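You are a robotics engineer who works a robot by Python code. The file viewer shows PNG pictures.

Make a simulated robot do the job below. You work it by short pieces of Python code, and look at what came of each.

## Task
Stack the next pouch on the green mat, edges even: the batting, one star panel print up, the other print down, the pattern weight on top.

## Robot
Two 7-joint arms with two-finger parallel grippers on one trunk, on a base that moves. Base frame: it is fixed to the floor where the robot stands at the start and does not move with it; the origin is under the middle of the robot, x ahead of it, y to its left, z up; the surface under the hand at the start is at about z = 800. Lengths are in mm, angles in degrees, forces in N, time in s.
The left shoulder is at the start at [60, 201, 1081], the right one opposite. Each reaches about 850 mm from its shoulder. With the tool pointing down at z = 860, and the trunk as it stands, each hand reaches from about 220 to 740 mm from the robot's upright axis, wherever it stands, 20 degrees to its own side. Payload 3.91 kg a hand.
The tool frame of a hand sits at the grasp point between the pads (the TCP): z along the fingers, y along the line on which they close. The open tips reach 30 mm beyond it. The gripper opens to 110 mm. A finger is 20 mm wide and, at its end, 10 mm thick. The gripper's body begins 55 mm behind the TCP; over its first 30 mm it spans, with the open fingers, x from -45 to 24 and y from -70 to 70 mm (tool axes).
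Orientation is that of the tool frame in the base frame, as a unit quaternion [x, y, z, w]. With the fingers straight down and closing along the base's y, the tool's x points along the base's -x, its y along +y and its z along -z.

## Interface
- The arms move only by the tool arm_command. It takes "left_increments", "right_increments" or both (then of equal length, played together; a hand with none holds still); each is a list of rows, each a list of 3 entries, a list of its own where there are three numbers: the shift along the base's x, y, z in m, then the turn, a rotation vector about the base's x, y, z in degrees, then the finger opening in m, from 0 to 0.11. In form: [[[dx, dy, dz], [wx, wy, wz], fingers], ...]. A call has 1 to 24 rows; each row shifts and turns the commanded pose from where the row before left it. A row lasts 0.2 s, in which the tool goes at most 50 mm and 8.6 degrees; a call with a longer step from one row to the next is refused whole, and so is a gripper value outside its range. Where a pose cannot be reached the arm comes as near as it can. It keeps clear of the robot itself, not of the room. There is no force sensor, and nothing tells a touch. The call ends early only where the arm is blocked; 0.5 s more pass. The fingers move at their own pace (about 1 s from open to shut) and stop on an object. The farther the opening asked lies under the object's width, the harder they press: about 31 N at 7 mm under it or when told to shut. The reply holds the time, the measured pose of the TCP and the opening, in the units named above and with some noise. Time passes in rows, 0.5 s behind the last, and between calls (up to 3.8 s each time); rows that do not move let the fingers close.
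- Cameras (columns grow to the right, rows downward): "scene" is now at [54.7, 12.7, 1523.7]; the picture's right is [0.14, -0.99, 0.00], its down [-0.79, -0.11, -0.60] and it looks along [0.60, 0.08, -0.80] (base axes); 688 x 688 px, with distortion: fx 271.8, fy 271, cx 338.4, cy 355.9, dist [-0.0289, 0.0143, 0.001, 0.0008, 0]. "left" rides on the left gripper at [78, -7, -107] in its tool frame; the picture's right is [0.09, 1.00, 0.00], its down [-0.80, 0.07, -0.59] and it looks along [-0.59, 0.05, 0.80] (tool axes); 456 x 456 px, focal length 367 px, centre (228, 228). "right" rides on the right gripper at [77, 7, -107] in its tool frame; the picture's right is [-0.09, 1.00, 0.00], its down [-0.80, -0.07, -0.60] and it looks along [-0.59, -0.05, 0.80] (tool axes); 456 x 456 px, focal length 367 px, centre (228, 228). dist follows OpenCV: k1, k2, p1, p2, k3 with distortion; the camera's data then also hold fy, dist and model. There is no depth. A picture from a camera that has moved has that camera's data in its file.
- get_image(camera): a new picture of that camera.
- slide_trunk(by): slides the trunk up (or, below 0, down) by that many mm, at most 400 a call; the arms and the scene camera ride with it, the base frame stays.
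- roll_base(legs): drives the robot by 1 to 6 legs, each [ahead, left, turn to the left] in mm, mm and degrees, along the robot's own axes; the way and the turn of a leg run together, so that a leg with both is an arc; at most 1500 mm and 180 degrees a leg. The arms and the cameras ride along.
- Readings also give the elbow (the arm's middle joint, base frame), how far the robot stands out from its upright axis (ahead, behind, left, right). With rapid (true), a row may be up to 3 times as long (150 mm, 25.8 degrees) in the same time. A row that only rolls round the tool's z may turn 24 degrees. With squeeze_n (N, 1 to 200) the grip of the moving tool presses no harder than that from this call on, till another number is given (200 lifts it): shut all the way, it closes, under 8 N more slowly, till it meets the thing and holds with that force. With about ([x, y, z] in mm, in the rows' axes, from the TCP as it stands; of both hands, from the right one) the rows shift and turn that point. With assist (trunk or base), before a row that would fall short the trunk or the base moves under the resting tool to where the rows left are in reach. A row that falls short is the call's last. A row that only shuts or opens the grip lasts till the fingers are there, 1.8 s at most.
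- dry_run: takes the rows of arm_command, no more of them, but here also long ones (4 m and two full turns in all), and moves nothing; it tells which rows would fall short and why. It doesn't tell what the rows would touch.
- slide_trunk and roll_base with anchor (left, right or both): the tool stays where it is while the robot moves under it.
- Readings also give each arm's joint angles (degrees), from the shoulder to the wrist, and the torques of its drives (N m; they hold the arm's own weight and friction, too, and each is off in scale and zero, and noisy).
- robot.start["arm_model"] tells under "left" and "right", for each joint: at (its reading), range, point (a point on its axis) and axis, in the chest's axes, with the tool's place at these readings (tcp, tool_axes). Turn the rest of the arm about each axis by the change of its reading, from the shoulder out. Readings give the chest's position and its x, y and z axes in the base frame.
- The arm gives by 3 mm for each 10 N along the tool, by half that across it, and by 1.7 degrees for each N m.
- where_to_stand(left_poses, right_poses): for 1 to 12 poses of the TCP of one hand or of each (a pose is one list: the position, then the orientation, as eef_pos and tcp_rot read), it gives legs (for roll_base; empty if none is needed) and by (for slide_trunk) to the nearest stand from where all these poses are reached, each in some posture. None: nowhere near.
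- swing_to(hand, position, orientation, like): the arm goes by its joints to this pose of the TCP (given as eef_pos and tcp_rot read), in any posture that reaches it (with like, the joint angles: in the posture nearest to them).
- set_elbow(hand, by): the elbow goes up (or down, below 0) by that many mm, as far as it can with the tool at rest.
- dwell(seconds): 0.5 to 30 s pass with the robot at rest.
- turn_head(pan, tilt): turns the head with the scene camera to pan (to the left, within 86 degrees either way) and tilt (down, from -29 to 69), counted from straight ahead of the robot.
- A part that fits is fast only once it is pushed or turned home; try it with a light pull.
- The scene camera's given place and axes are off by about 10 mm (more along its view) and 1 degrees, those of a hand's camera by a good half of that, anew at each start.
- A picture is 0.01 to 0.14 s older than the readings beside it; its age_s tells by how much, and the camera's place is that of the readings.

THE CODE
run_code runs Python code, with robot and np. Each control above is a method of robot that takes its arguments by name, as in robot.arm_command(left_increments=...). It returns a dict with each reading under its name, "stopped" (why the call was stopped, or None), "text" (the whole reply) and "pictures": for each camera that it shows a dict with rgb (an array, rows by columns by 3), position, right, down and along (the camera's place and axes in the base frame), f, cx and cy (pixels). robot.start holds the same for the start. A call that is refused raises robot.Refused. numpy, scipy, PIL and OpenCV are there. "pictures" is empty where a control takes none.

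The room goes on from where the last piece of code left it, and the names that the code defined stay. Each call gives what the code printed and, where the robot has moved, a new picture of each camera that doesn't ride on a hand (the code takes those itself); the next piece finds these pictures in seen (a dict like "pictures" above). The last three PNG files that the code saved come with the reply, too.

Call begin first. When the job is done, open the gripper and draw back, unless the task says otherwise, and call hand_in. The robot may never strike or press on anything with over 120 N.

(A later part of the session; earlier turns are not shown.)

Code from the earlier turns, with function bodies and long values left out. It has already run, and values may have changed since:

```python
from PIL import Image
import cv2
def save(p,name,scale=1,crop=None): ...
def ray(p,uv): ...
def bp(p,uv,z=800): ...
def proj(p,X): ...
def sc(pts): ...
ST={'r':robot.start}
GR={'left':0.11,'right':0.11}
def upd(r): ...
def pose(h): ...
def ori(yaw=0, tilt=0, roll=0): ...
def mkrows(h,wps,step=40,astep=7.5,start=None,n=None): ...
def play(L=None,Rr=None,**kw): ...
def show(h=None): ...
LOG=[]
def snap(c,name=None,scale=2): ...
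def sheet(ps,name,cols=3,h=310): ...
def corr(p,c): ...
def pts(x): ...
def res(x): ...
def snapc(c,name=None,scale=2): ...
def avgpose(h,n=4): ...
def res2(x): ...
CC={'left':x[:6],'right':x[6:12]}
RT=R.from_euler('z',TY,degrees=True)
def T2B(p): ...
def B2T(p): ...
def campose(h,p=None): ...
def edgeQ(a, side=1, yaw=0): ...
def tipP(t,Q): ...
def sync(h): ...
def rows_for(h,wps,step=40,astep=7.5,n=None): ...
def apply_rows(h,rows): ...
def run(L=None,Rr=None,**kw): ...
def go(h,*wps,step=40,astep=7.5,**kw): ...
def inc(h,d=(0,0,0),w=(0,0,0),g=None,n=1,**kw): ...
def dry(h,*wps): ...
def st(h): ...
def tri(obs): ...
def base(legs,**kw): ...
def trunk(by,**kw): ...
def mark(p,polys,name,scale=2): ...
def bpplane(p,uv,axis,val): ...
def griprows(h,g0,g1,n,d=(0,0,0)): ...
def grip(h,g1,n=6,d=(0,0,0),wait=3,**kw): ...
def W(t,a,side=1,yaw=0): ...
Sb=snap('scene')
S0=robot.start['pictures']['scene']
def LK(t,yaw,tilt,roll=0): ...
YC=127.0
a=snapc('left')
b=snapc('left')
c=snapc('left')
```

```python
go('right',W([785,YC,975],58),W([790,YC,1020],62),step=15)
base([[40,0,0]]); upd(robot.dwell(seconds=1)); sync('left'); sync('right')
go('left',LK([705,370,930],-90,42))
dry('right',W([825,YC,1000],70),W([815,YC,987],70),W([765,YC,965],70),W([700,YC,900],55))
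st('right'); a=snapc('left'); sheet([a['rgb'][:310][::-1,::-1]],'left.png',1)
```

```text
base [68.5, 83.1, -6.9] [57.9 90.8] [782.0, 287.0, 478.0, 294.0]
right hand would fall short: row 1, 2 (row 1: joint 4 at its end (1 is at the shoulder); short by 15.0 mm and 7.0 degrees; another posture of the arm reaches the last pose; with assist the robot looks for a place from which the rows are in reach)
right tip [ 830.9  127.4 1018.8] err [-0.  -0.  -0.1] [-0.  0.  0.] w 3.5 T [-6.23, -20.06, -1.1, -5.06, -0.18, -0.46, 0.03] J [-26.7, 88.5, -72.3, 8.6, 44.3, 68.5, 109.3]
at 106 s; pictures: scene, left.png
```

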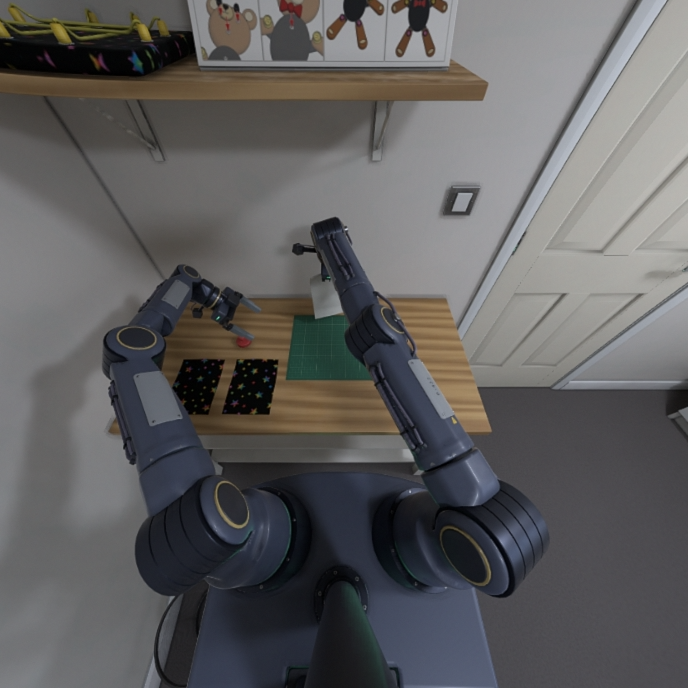

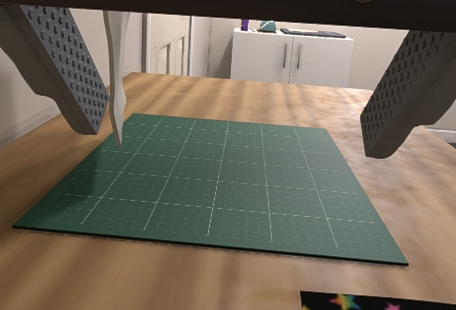

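```python
def fl(p): return p['rgb'][:310][::-1,::-1]
def unfl(uv): uv=np.array(uv,float).reshape(-1,2); return np.c_[455-uv[:,0],309-uv[:,1]]
print(bpplane(a,unfl([(121,144)]),1,202))
ims=[]
for w in [W([830,YC,992],62),W([808,YC,982],66),W([785,YC,973],68),W([765,YC,962],68)]:
    go('right',w,step=8); ims.append(fl(snapc('left')))
sheet(ims,'left.png',2); st('right')
```

```text
[[807.2 202.  845.3]]
right tip [763.1 123.9 961.3] err [-1.8 -3.1 -0.6] [0.1 0.1 0. ] w 3.5 T [-5.66, -18.74, -4.1, -5.66, 0.04, -0.41, -0.02] J [-42.7, 84.9, -66.0, 45.5, 46.4, 55.8, 96.2]
at 112 s; pictures: scene, left.png
```

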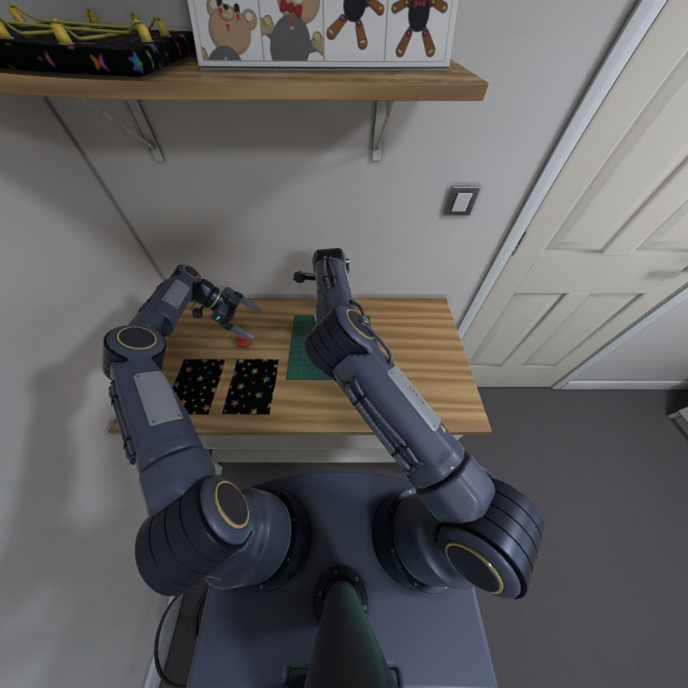

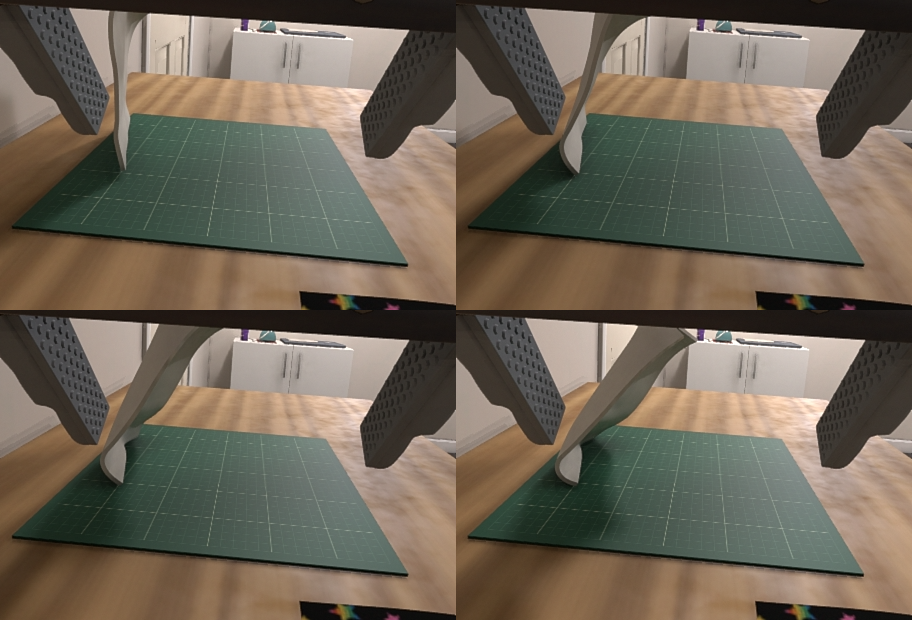

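```python
c=corr(LOG[-1],CC['left']); print(B2T(bp(c,unfl([(573-456,485-310)]),803)))
ims=[]
for w in [W([745,YC,962],68),W([725,YC,962],68),W([710,YC,960],68),W([697,YC,955],68)]:
    go('right',w,step=8); ims.append(fl(snapc('left')))
sheet(ims,'left.png',2); st('right')
```

```text
[[818.  182.5 803. ]]
right tip [696.  126.3 955.7] err [-1.  -0.8  0.7] [ 0.1  0.  -0.1] w 3.5 T [-4.33, -16.55, -5.39, -5.8, -0.1, -0.22, 0.15] J [-54.6, 80.3, -64.3, 68.3, 49.7, 46.7, 89.2]
at 116 s; pictures: scene, left.png
```

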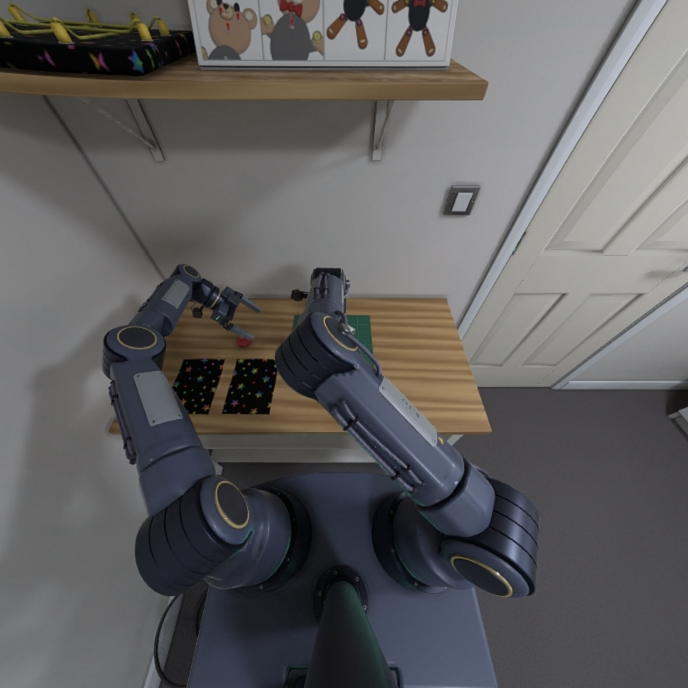

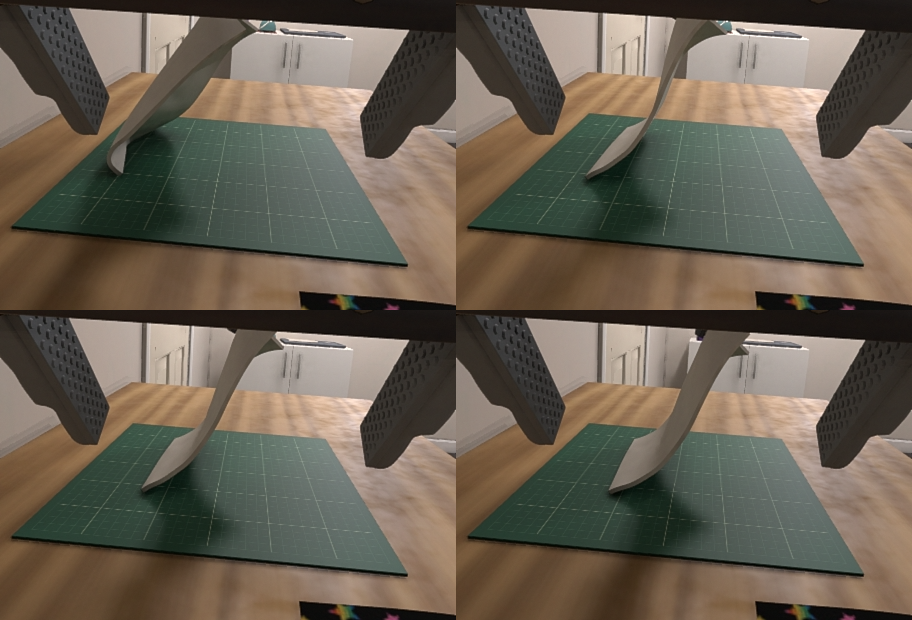

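```python
c=corr(LOG[-1],CC['left']); print(B2T(bp(c,unfl([(610-456,492-310),(638-456,439-310)]),805)))
ims=[]
for w in [W([735,YC,985],66),W([770,YC,1005],62),W([815,YC,1005],62)]:
    go('right',w,step=12); ims.append(fl(snapc('left')))
sheet(ims,'left.png',2); st('right')
```

```text
[[776.9 193.5 805. ]
 [777.9  36.4 805. ]]
right tip [ 814.2  126.1 1005.1] err [-0.8 -0.9  0.1] [ 0.  -0.  -0.1] w 3.5 T [-5.63, -19.56, -3.15, -5.17, -0.05, -0.6, 0.02] J [-35.9, 86.3, -70.7, 28.8, 45.9, 59.8, 101.9]
at 122 s; pictures: scene, left.png
```

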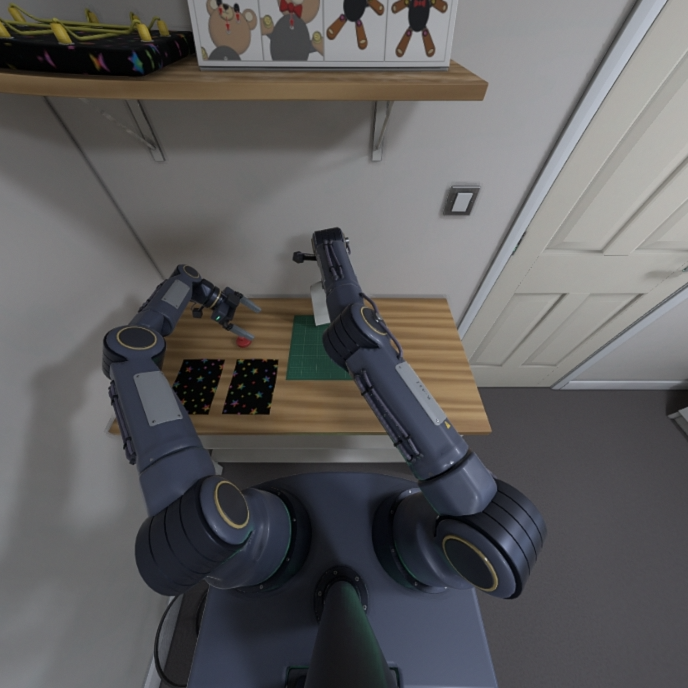

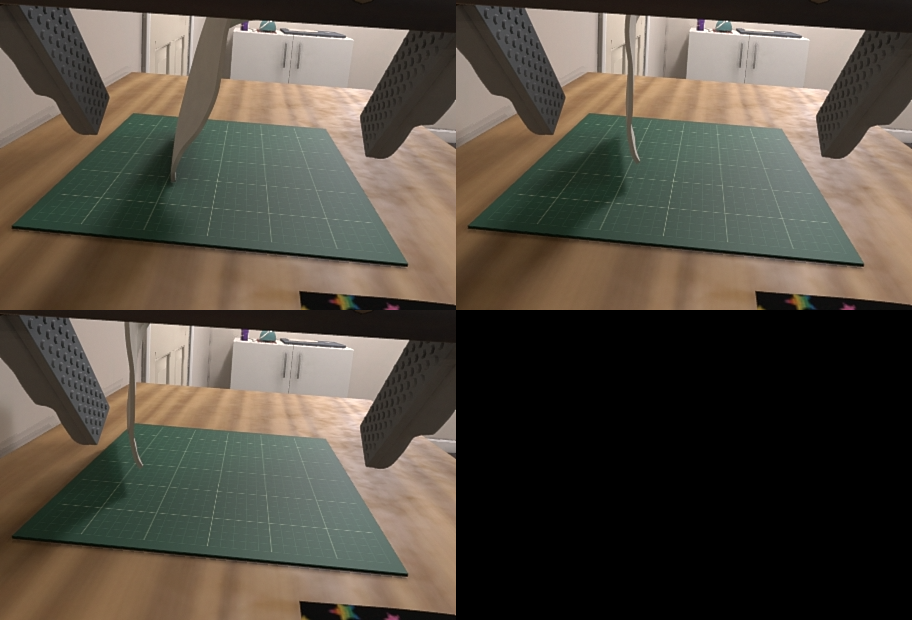

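```python
ims=[]
for w in [W([838,YC,993],58),W([795,YC,984],62),W([770,YC,980],66),W([755,YC,973],68)]:
    go('right',w,step=10); ims.append(fl(snapc('left')))
sheet(ims,'left.png',2); st('right')
```

```text
right tip [753.8 124.7 973.2] err [-1.1 -2.4  0.2] [ 0.2  0.  -0. ] w 3.5 T [-4.86, -17.84, -4.49, -5.88, -0.05, -0.24, 0.05] J [-45.1, 83.3, -66.8, 49.0, 47.4, 55.9, 94.8]
at 128 s; pictures: scene, left.png
```

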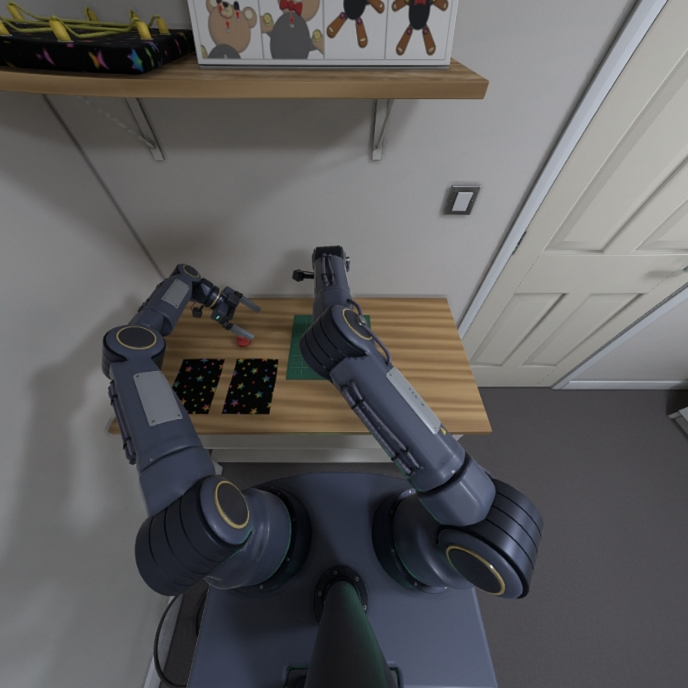

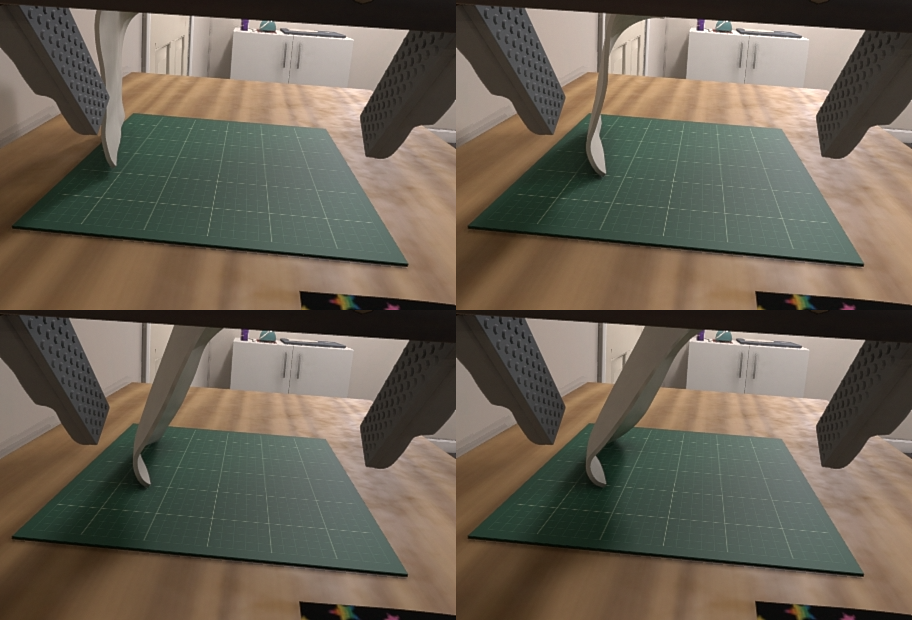

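```python
c=corr(LOG[-1],CC['left']); print(B2T(bp(c,unfl([(604-456,487-310)]),803)))
go('right',W([790,YC,1005],62),W([848,YC,1003],54),step=15); upd(robot.dwell(seconds=1))
ims=[]
for w in [W([848,YC,980],54),W([800,YC,978],62),W([770,YC,976],66),W([755,YC,972],68)]:
    go('right',w,step=10); ims.append(fl(snapc('left')))
sheet(ims,'left.png',2); st('right')
```

```text
[[786.6 180.8 803. ]]
right tip [754.6 125.5 971.8] err [-0.4 -1.7 -0.2] [ 0.2 -0.   0.3] w 3.5 T [-4.7, -17.68, -4.56, -5.99, -0.09, -0.26, 0.05] J [-44.9, 83.7, -66.8, 49.1, 47.7, 55.4, 94.4]
at 135 s; pictures: scene, left.png
```

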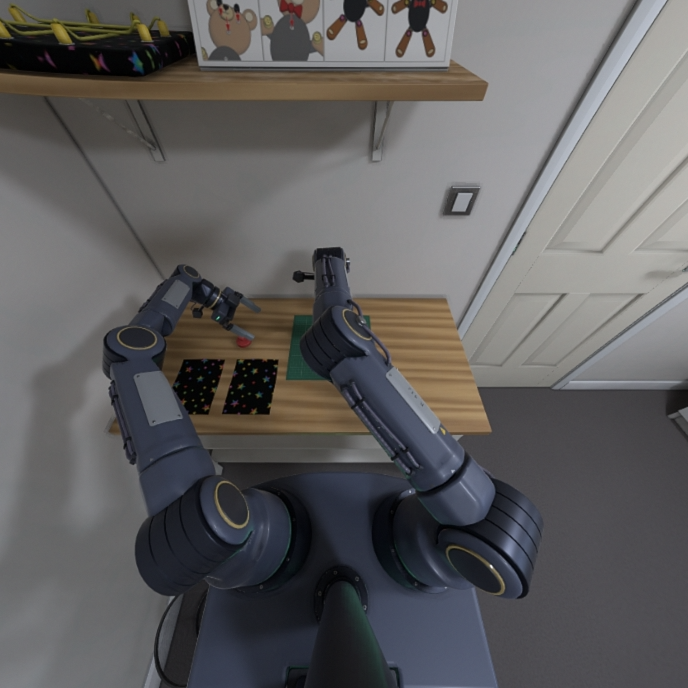

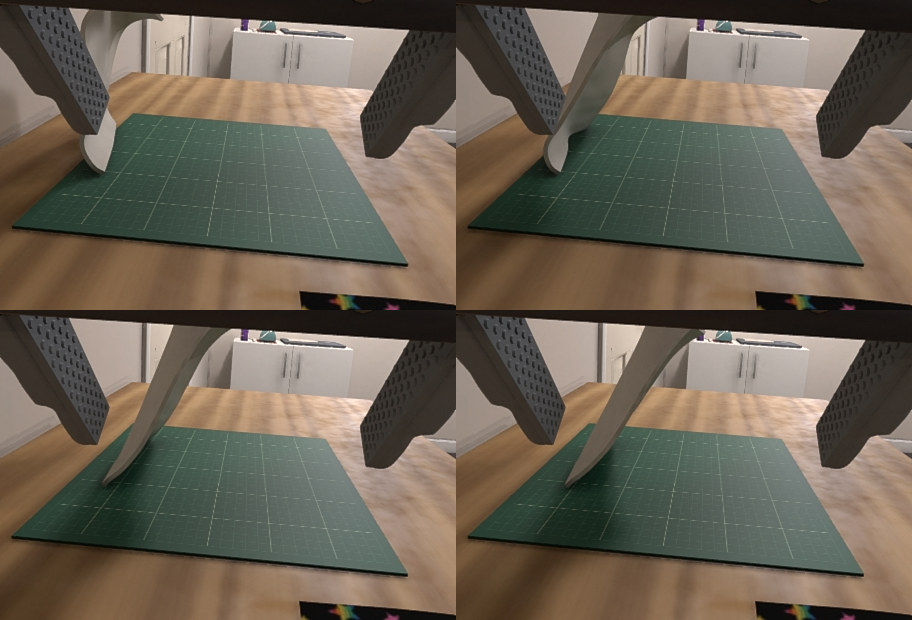

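```python
c=corr(LOG[-1],CC['left']); print(B2T(bp(c,unfl([(565-456,487-310)]),805)))
ims=[]
for w in [W([735,YC,935],62),W([697,YC,885],55),W([665,YC,845],48),W([641,YC,822],42)]:
    go('right',w,step=10); ims.append(fl(snapc('left')))
sheet(ims,'left.png',2); st('right'); pr=snapc('right','right.png')
```

```text
[[822.8 191.7 805. ]]
right tip [639.7 125.3 821.2] err [-1.3 -1.8 -0.8] [0.  0.1 0.2] w 3.5 T [-3.92, -15.46, -2.24, -4.01, -0.11, -0.91, 0.05] J [-44.1, 80.4, -22.8, 94.2, 47.4, -29.5, 78.0]
at 142 s; pictures: scene, left.png, right.png
```

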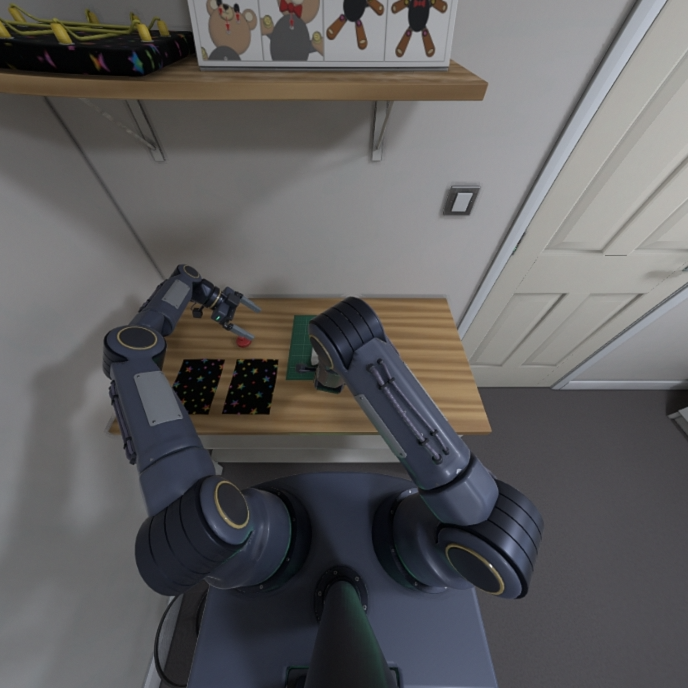

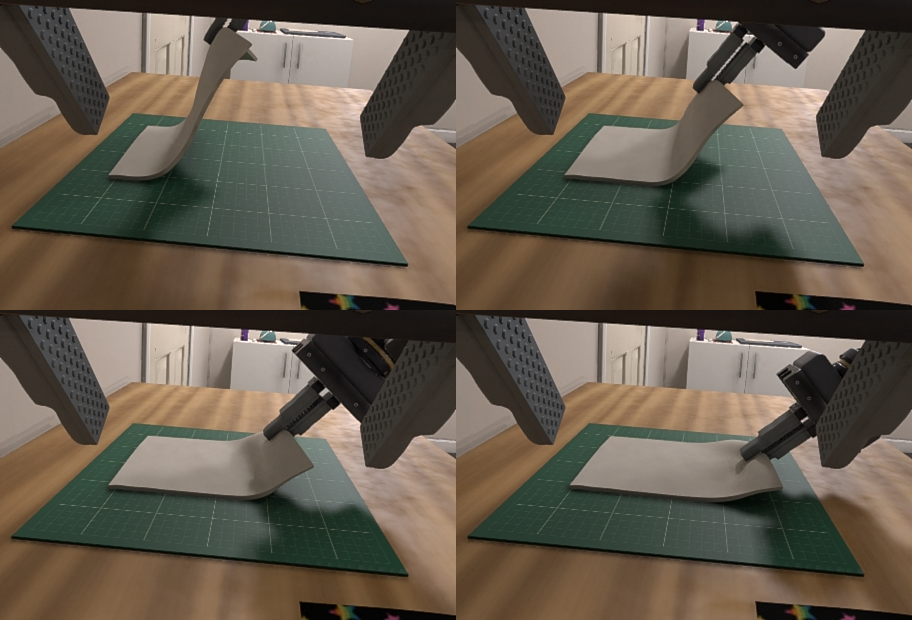

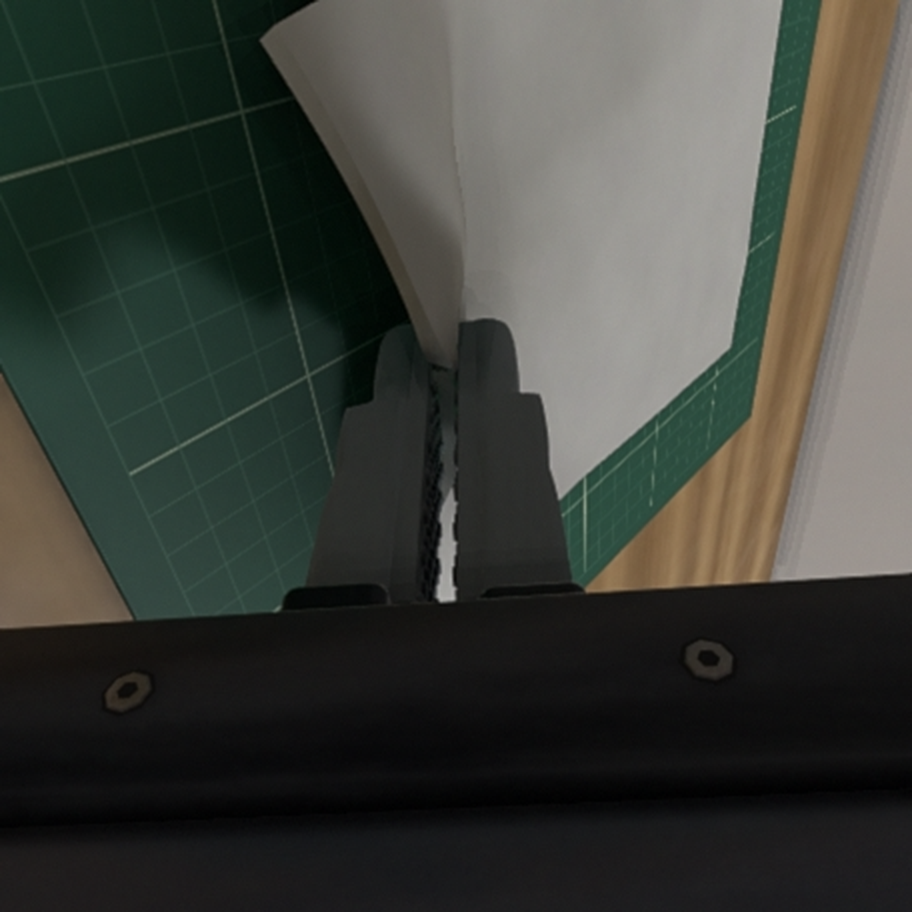

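```python
c=corr(LOG[-2],CC['left']); print(B2T(bp(c,unfl([(571-456,486-310),(611-456,436-310),(700-456,493-310)]),807)))
print(B2T(bp(pr,np.array([(732,350),(562,497),(780,0)])/2,807)), B2T(bp(pr,np.array([(751,415)])/2,803)))
print(B2T(bp(c,unfl([(13,227),(407,264),(133,113)]),803)))
```

```text
[[816.4 192.3 807. ]
 [815.6  38.9 807. ]
 [688.8 183.6 807. ]]
[[820.4  39.8 807. ]
 [698.7  40.9 807. ]
 [819.4 167.6 807. ]] [[865.1 -19.8 803. ]]
[[864.2 278.9 803. ]
 [568.  278.4 803. ]
 [866.6 -23.8 803. ]]
at 142 s; pictures: none, as the robot has not moved
```

```python
go('right',W([638,YC,817],42),step=5)
grip('right',13,3,(0,0,2),wait=3); a=snapc('right')
inc('right',(-18,0,2),n=4); b=snapc('right')
inc('right',(-22,0,8),n=3); c=snapc('right'); d=snapc('left')
sheet([a,b,c,fl(d)],'right.png',2); st('right')
```

```text
right tip [595.8 125.5 826.9] err [-2.2 -1.5 -2. ] [-0.   0.   0.2] w 12.4 T [-4.11, -14.23, -1.43, -3.46, -0.02, -0.76, 0.04] J [-47.0, 78.1, -20.2, 102.2, 47.4, -34.9, 80.6]
at 146 s; pictures: scene, right.png
```

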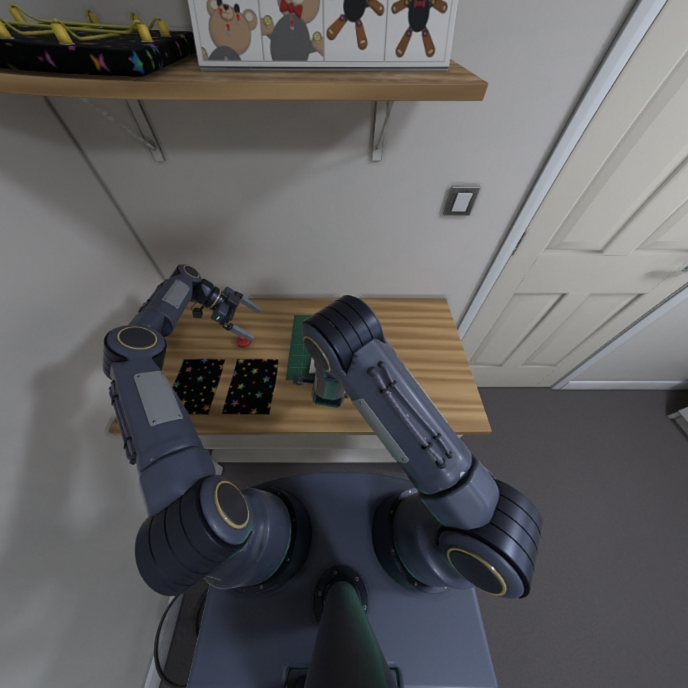

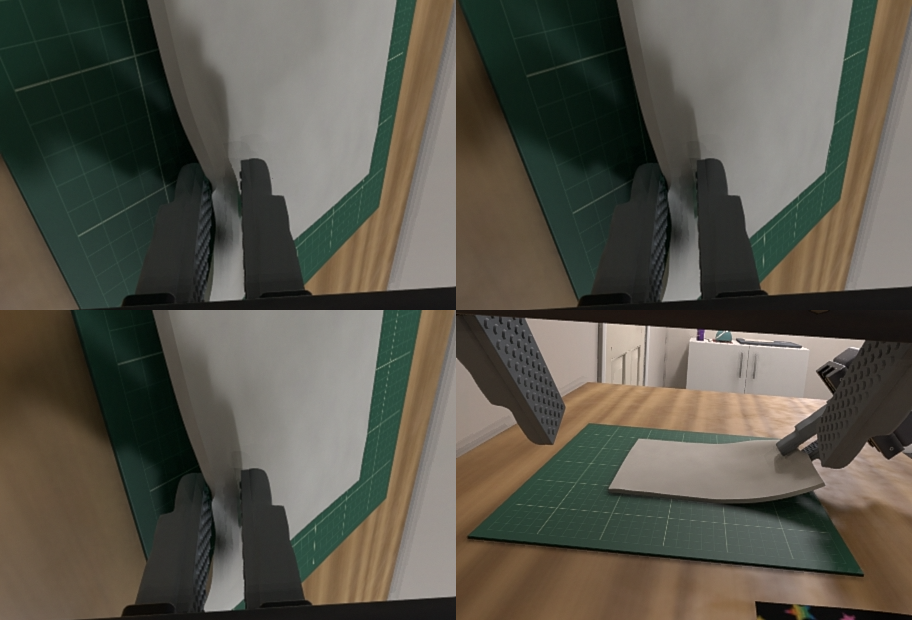

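```python
grip('right',0,2,wait=3); st('right')
ims=[]
go('right',W([598,YC,819],38),step=5); ims.append(fl(snapc('left')))
for xx in (612,626,640):
    go('right',W([xx,YC,818],38),step=5); ims.append(fl(snapc('left')))
sheet(ims,'left.png',2); st('right')
```

```text
right tip [595.8 125.4 827. ] err [-2.1 -1.6 -1.9] [-0.1  0.1  0.1] w 7.5 T [-3.88, -14.8, -1.14, -2.99, -0.13, -0.87, 0.11] J [-47.1, 78.1, -20.3, 102.2, 47.7, -34.7, 80.4]
right tip [638.3 124.1 816.8] err [-1.7 -3.  -1.1] [0.1 0.2 0.1] w 7.5 T [-3.7, -15.26, -1.67, -3.82, -0.1, -0.84, 0.0] J [-43.2, 82.2, -21.2, 94.6, 45.2, -36.0, 80.3]
at 157 s; pictures: scene, left.png
```

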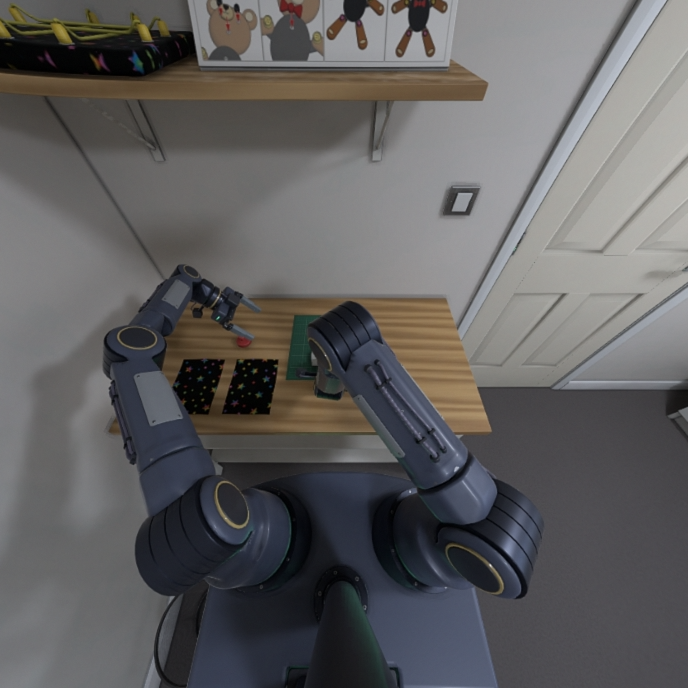

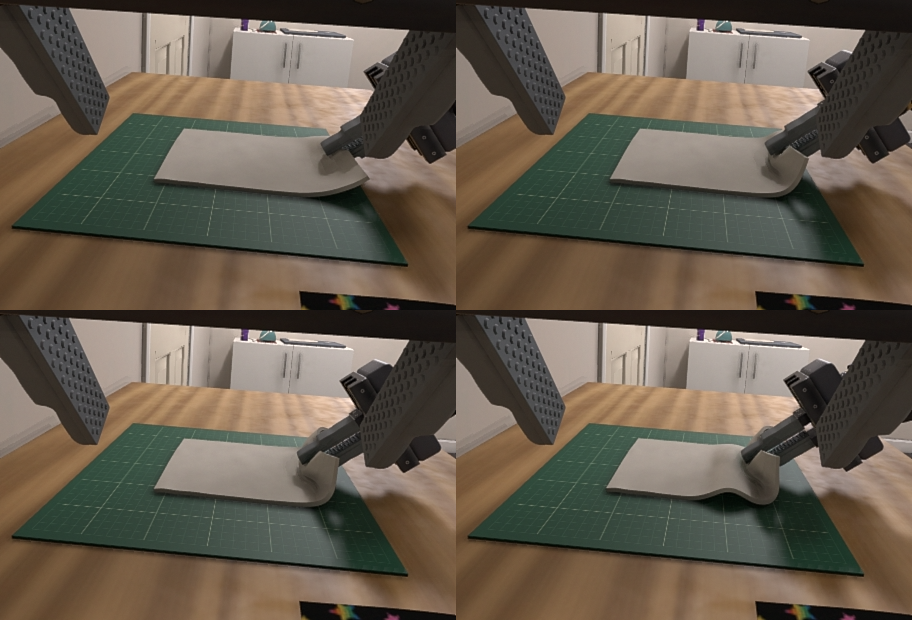

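```python
go('right',W([600,YC,824],42),step=8); st('right')
pr=snapc('right'); save(pr,'right.png',5,(140,110,320,310)); d=snapc('left'); Image.fromarray(fl(d)).resize((912,620),Image.LANCZOS).save('left.png')
```

```text
right tip [597.5 124.7 824.7] err [-2.5 -2.4  0.7] [ 0.  -0.1  0.2] w 7.5 T [-3.82, -14.32, -0.87, -3.03, -0.2, -0.96, 0.07] J [-46.3, 78.3, -19.9, 101.8, 47.0, -35.1, 80.4]
at 158 s; pictures: scene, right.png, left.png
```

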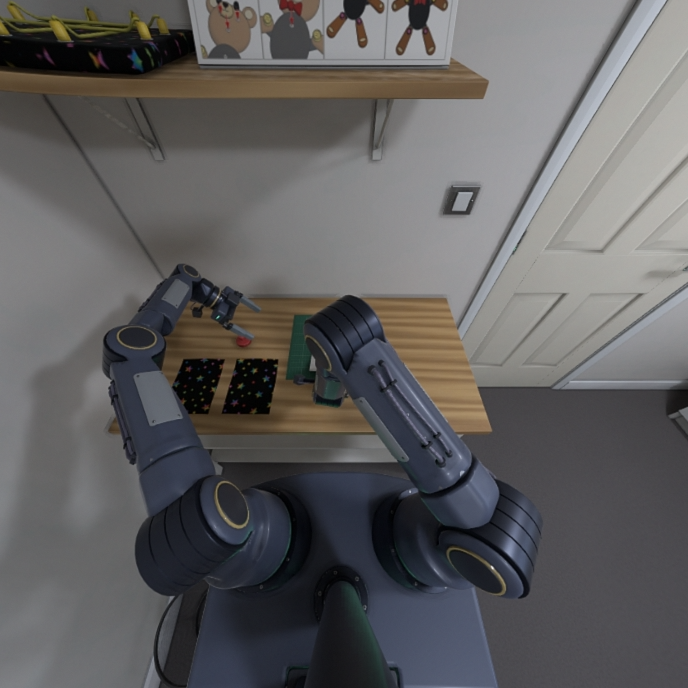

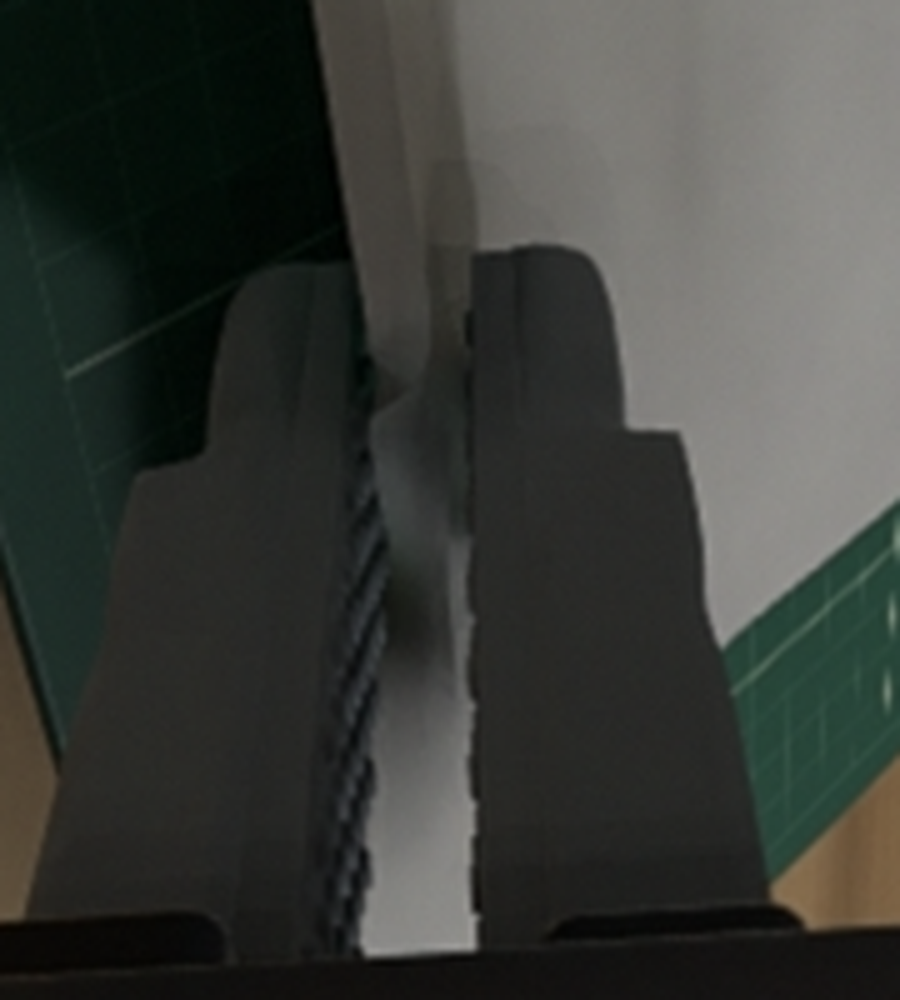

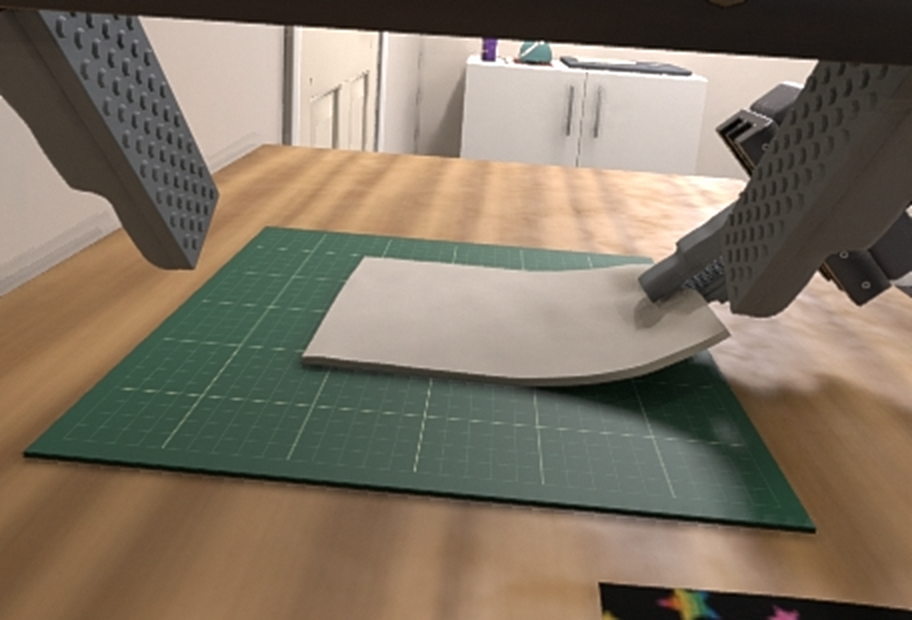

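```python
YC=136
go('right',W([620,127,860],48),W([670,127,920],56),W([720,130,975],60),W([770,YC,1010],60),W([846,YC,1006],54),step=15); upd(robot.dwell(seconds=1))
ims=[fl(snapc('left'))]
for w in [W([846,YC,980],54),W([800,YC,978],62),W([770,YC,976],66)]:
    go('right',w,step=10); ims.append(fl(snapc('left')))
sheet(ims,'left.png',2); st('right')
```

```text
right tip [768.9 132.5 975.5] err [-1.2 -3.5 -0.5] [-0.1 -0.  -0. ] w 7.8 T [-5.17, -18.74, -4.21, -4.07, -0.21, -0.55, 0.03] J [-44.3, 87.2, -73.1, 44.6, 53.2, 57.1, 95.6]
at 169 s; pictures: scene, left.png
```

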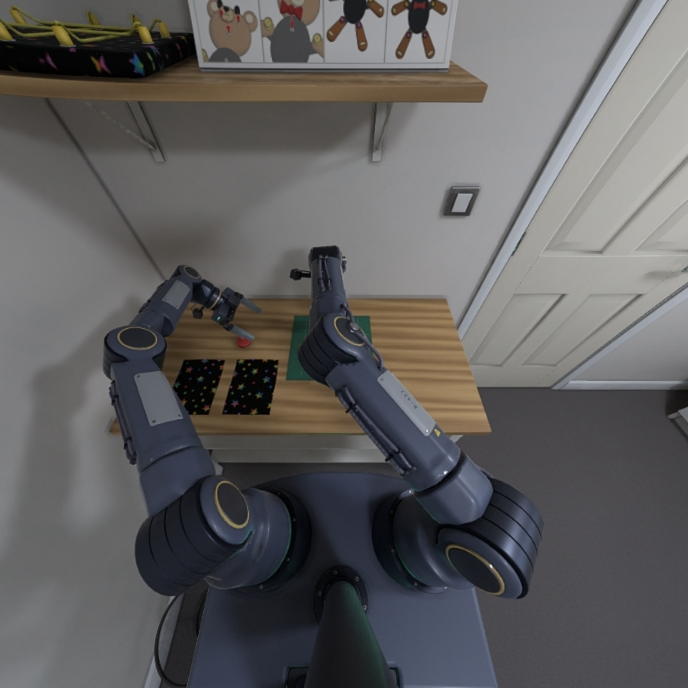

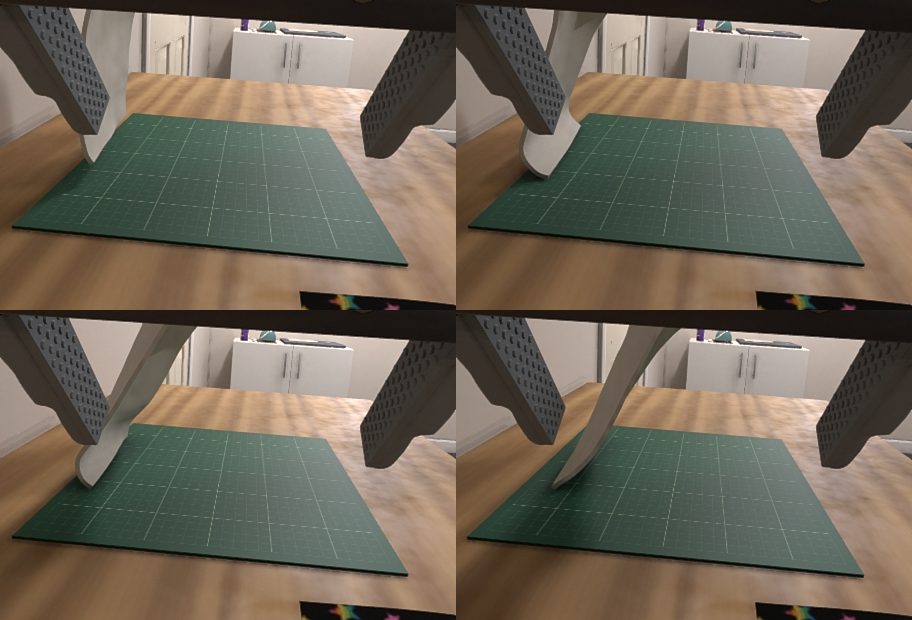

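```python
go('right',W([742,YC,935],62),W([704,YC,885],56),W([672,YC,845],52),W([646,YC,820],50),step=10); st('right')
ims=[fl(snapc('left'))]; a=snapc('right')
def openup(h,g1,a,n=5,extra=(0,0,0)):
    d=(g1-ST['r'][h+'_grip_width'])/2*np.array([np.sin(np.radians(a)),0,np.cos(np.radians(a))])+np.array(extra)
    GR[h]=ST['r'][h+'_grip_width']/1000
    return grip(h,g1,n,d,wait=3)
openup('right',36,50,5,(0,0,1)); st('right')
ims.append(fl(snapc('left'))); b=snapc('right')
sheet(ims+[a,b],'left.png',2)
```

```text
right tip [644.  134.  818.7] err [-1.9 -2.1 -1.2] [0.  0.3 0.2] w 7.7 T [-4.13, -15.47, -1.72, -4.05, -0.14, -0.7, 0.06] J [-46.0, 79.6, -27.0, 89.1, 63.9, -14.7, 62.5]
right tip [656.3 134.4 830.2] err [-0.5 -1.6  0.1] [-0.2 -0.1  0.3] w 36.0 T [-4.17, -15.99, -2.34, -4.48, -0.14, -0.66, 0.03] J [-47.5, 79.9, -30.3, 87.7, 68.2, -11.5, 59.7]
at 176 s; pictures: scene, left.png
```

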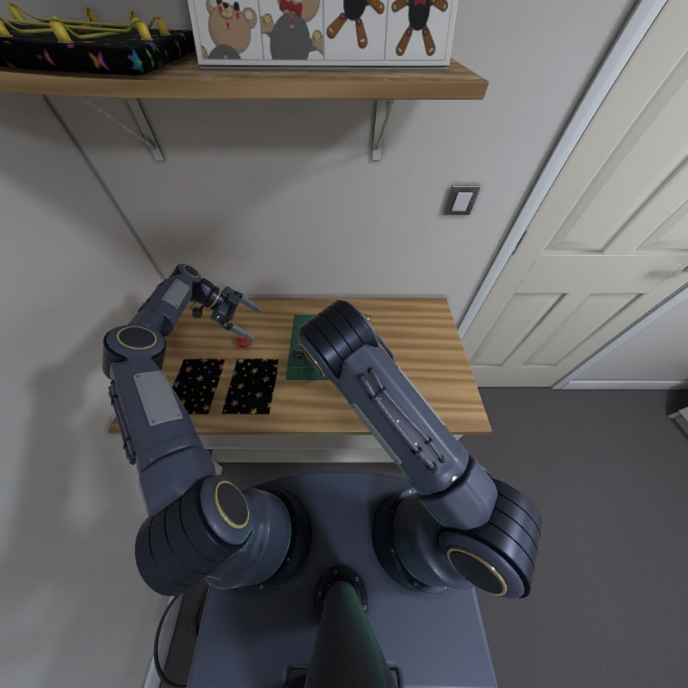

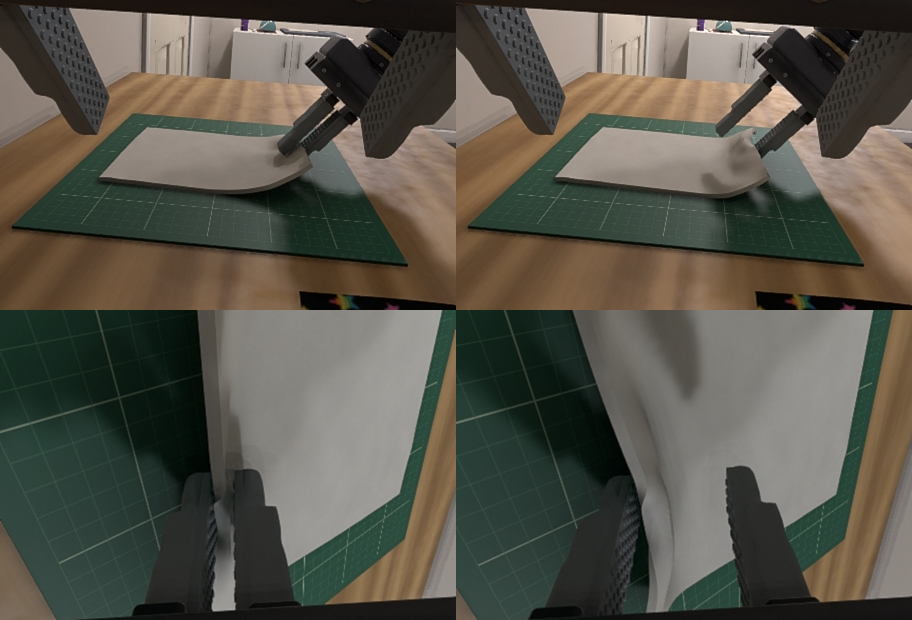

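```python
ims=[]
for i in range(3):
    inc('right',(-10,0,0),n=2); ims+= [fl(snapc('left')),snapc('right')]
sheet(ims[0::2]+ims[1::2],'left.png',3); st('right')
```

```text
right tip [626.  131.9 829.4] err [-0.9 -4.1 -0.8] [-0.1 -0.1  0.1] w 36.0 T [-3.65, -15.26, -1.17, -4.03, -0.19, -0.76, 0.12] J [-46.7, 76.9, -24.9, 93.8, 61.4, -18.0, 64.5]
at 179 s; pictures: scene, left.png
```

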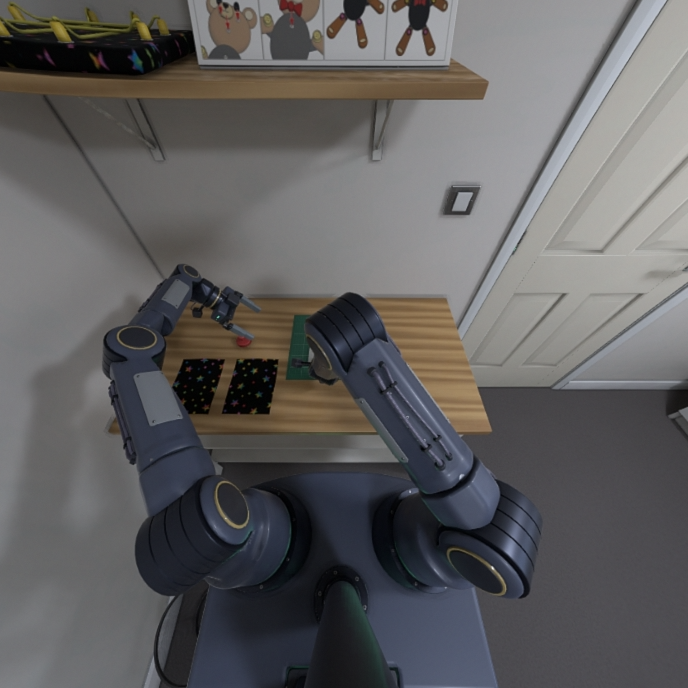

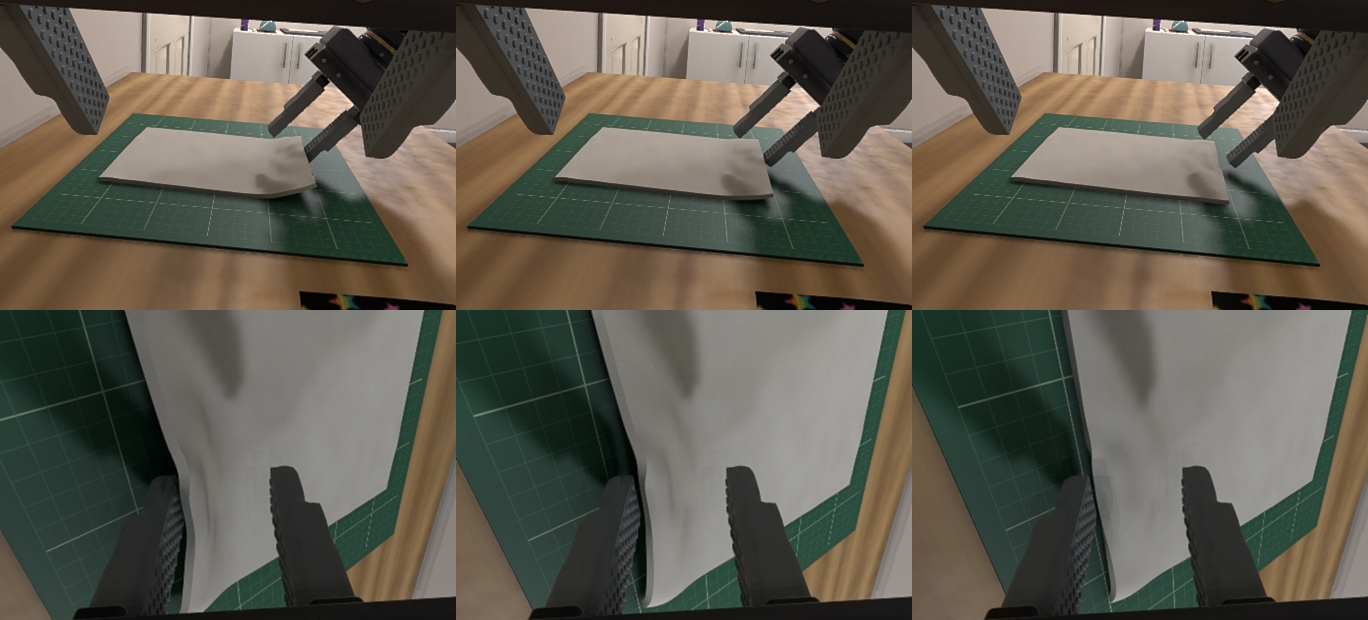

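```python
inc('right',(-20,0,30),n=3)
go('right',W([590,100,940],60),LK([620,60,960],0,0)+(110,))
go('left',LK([690,400,960],-90,15))
go('right',LK([690,115,1000],0,-8)); st('right'); print(B2T(ST['r']['right_elbow']))
def ortho(p,x0=560,x1=880,y0=-30,y1=290,z=807,s=3):
    # far is up, left is left
    xs=x1-(np.arange(int((x1-x0)*s))+.5)/s; ys=y1-(np.arange(int((y1-y0)*s))+.5)/s
    X,Y=np.meshgrid(xs,ys,indexing='ij'); P=T2B(np.c_[X.ravel(),Y.ravel(),np.full(X.size,z)])-p['position']
    c=P@np.linalg.inv(np.array([p['right'],p['down'],p['along']]).T).T
    a=c[:,0]/c[:,2]; b=c[:,1]/c[:,2]
    if 'dist' in p:
        k1,k2,p1_,p2_,k3=p['dist']; r2=a*a+b*b; f=1+k1*r2+k2*r2*r2
        a,b=a*f+2*p1_*a*b+p2_*(r2+2*a*a), b*f+p1_*(r2+2*b*b)+2*p2_*a*b
    u=(a*p['f']+p['cx']).reshape(X.shape).astype(np.float32); v=(b*p.get('fy',p['f'])+p['cy']).reshape(X.shape).astype(np.float32)
    im=cv2.remap(p['rgb'],u,v,cv2.INTER_CUBIC)
    return im,(lambda uv: np.c_[x1-(np.array(uv,float).reshape(-1,2)[:,1]+.5)/s,y1-(np.array(uv,float).reshape(-1,2)[:,0]+.5)/s]),(lambda xy: np.c_[(y1-np.array(xy,float).reshape(-1,2)[:,1])*s-.5,(x1-np.array(xy,float).reshape(-1,2)[:,0])*s-.5])
pr=snapc('right','right.png'); im,_,_=ortho(pr); Image.fromarray(im).save('o.png')
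```

```text
right tip [689.3 114.4 998.6] err [-0.6 -0.6 -1.4] [ 0.  0. -0.] w 109.8 T [-5.74, -19.17, -1.19, -6.58, -0.03, 0.24, -0.02] J [-27.5, 83.4, -45.8, 16.3, 28.8, 98.4, 16.9]
[ 417.5   24.9 1227.6]
at 187 s; pictures: scene, right.png, o.png
```

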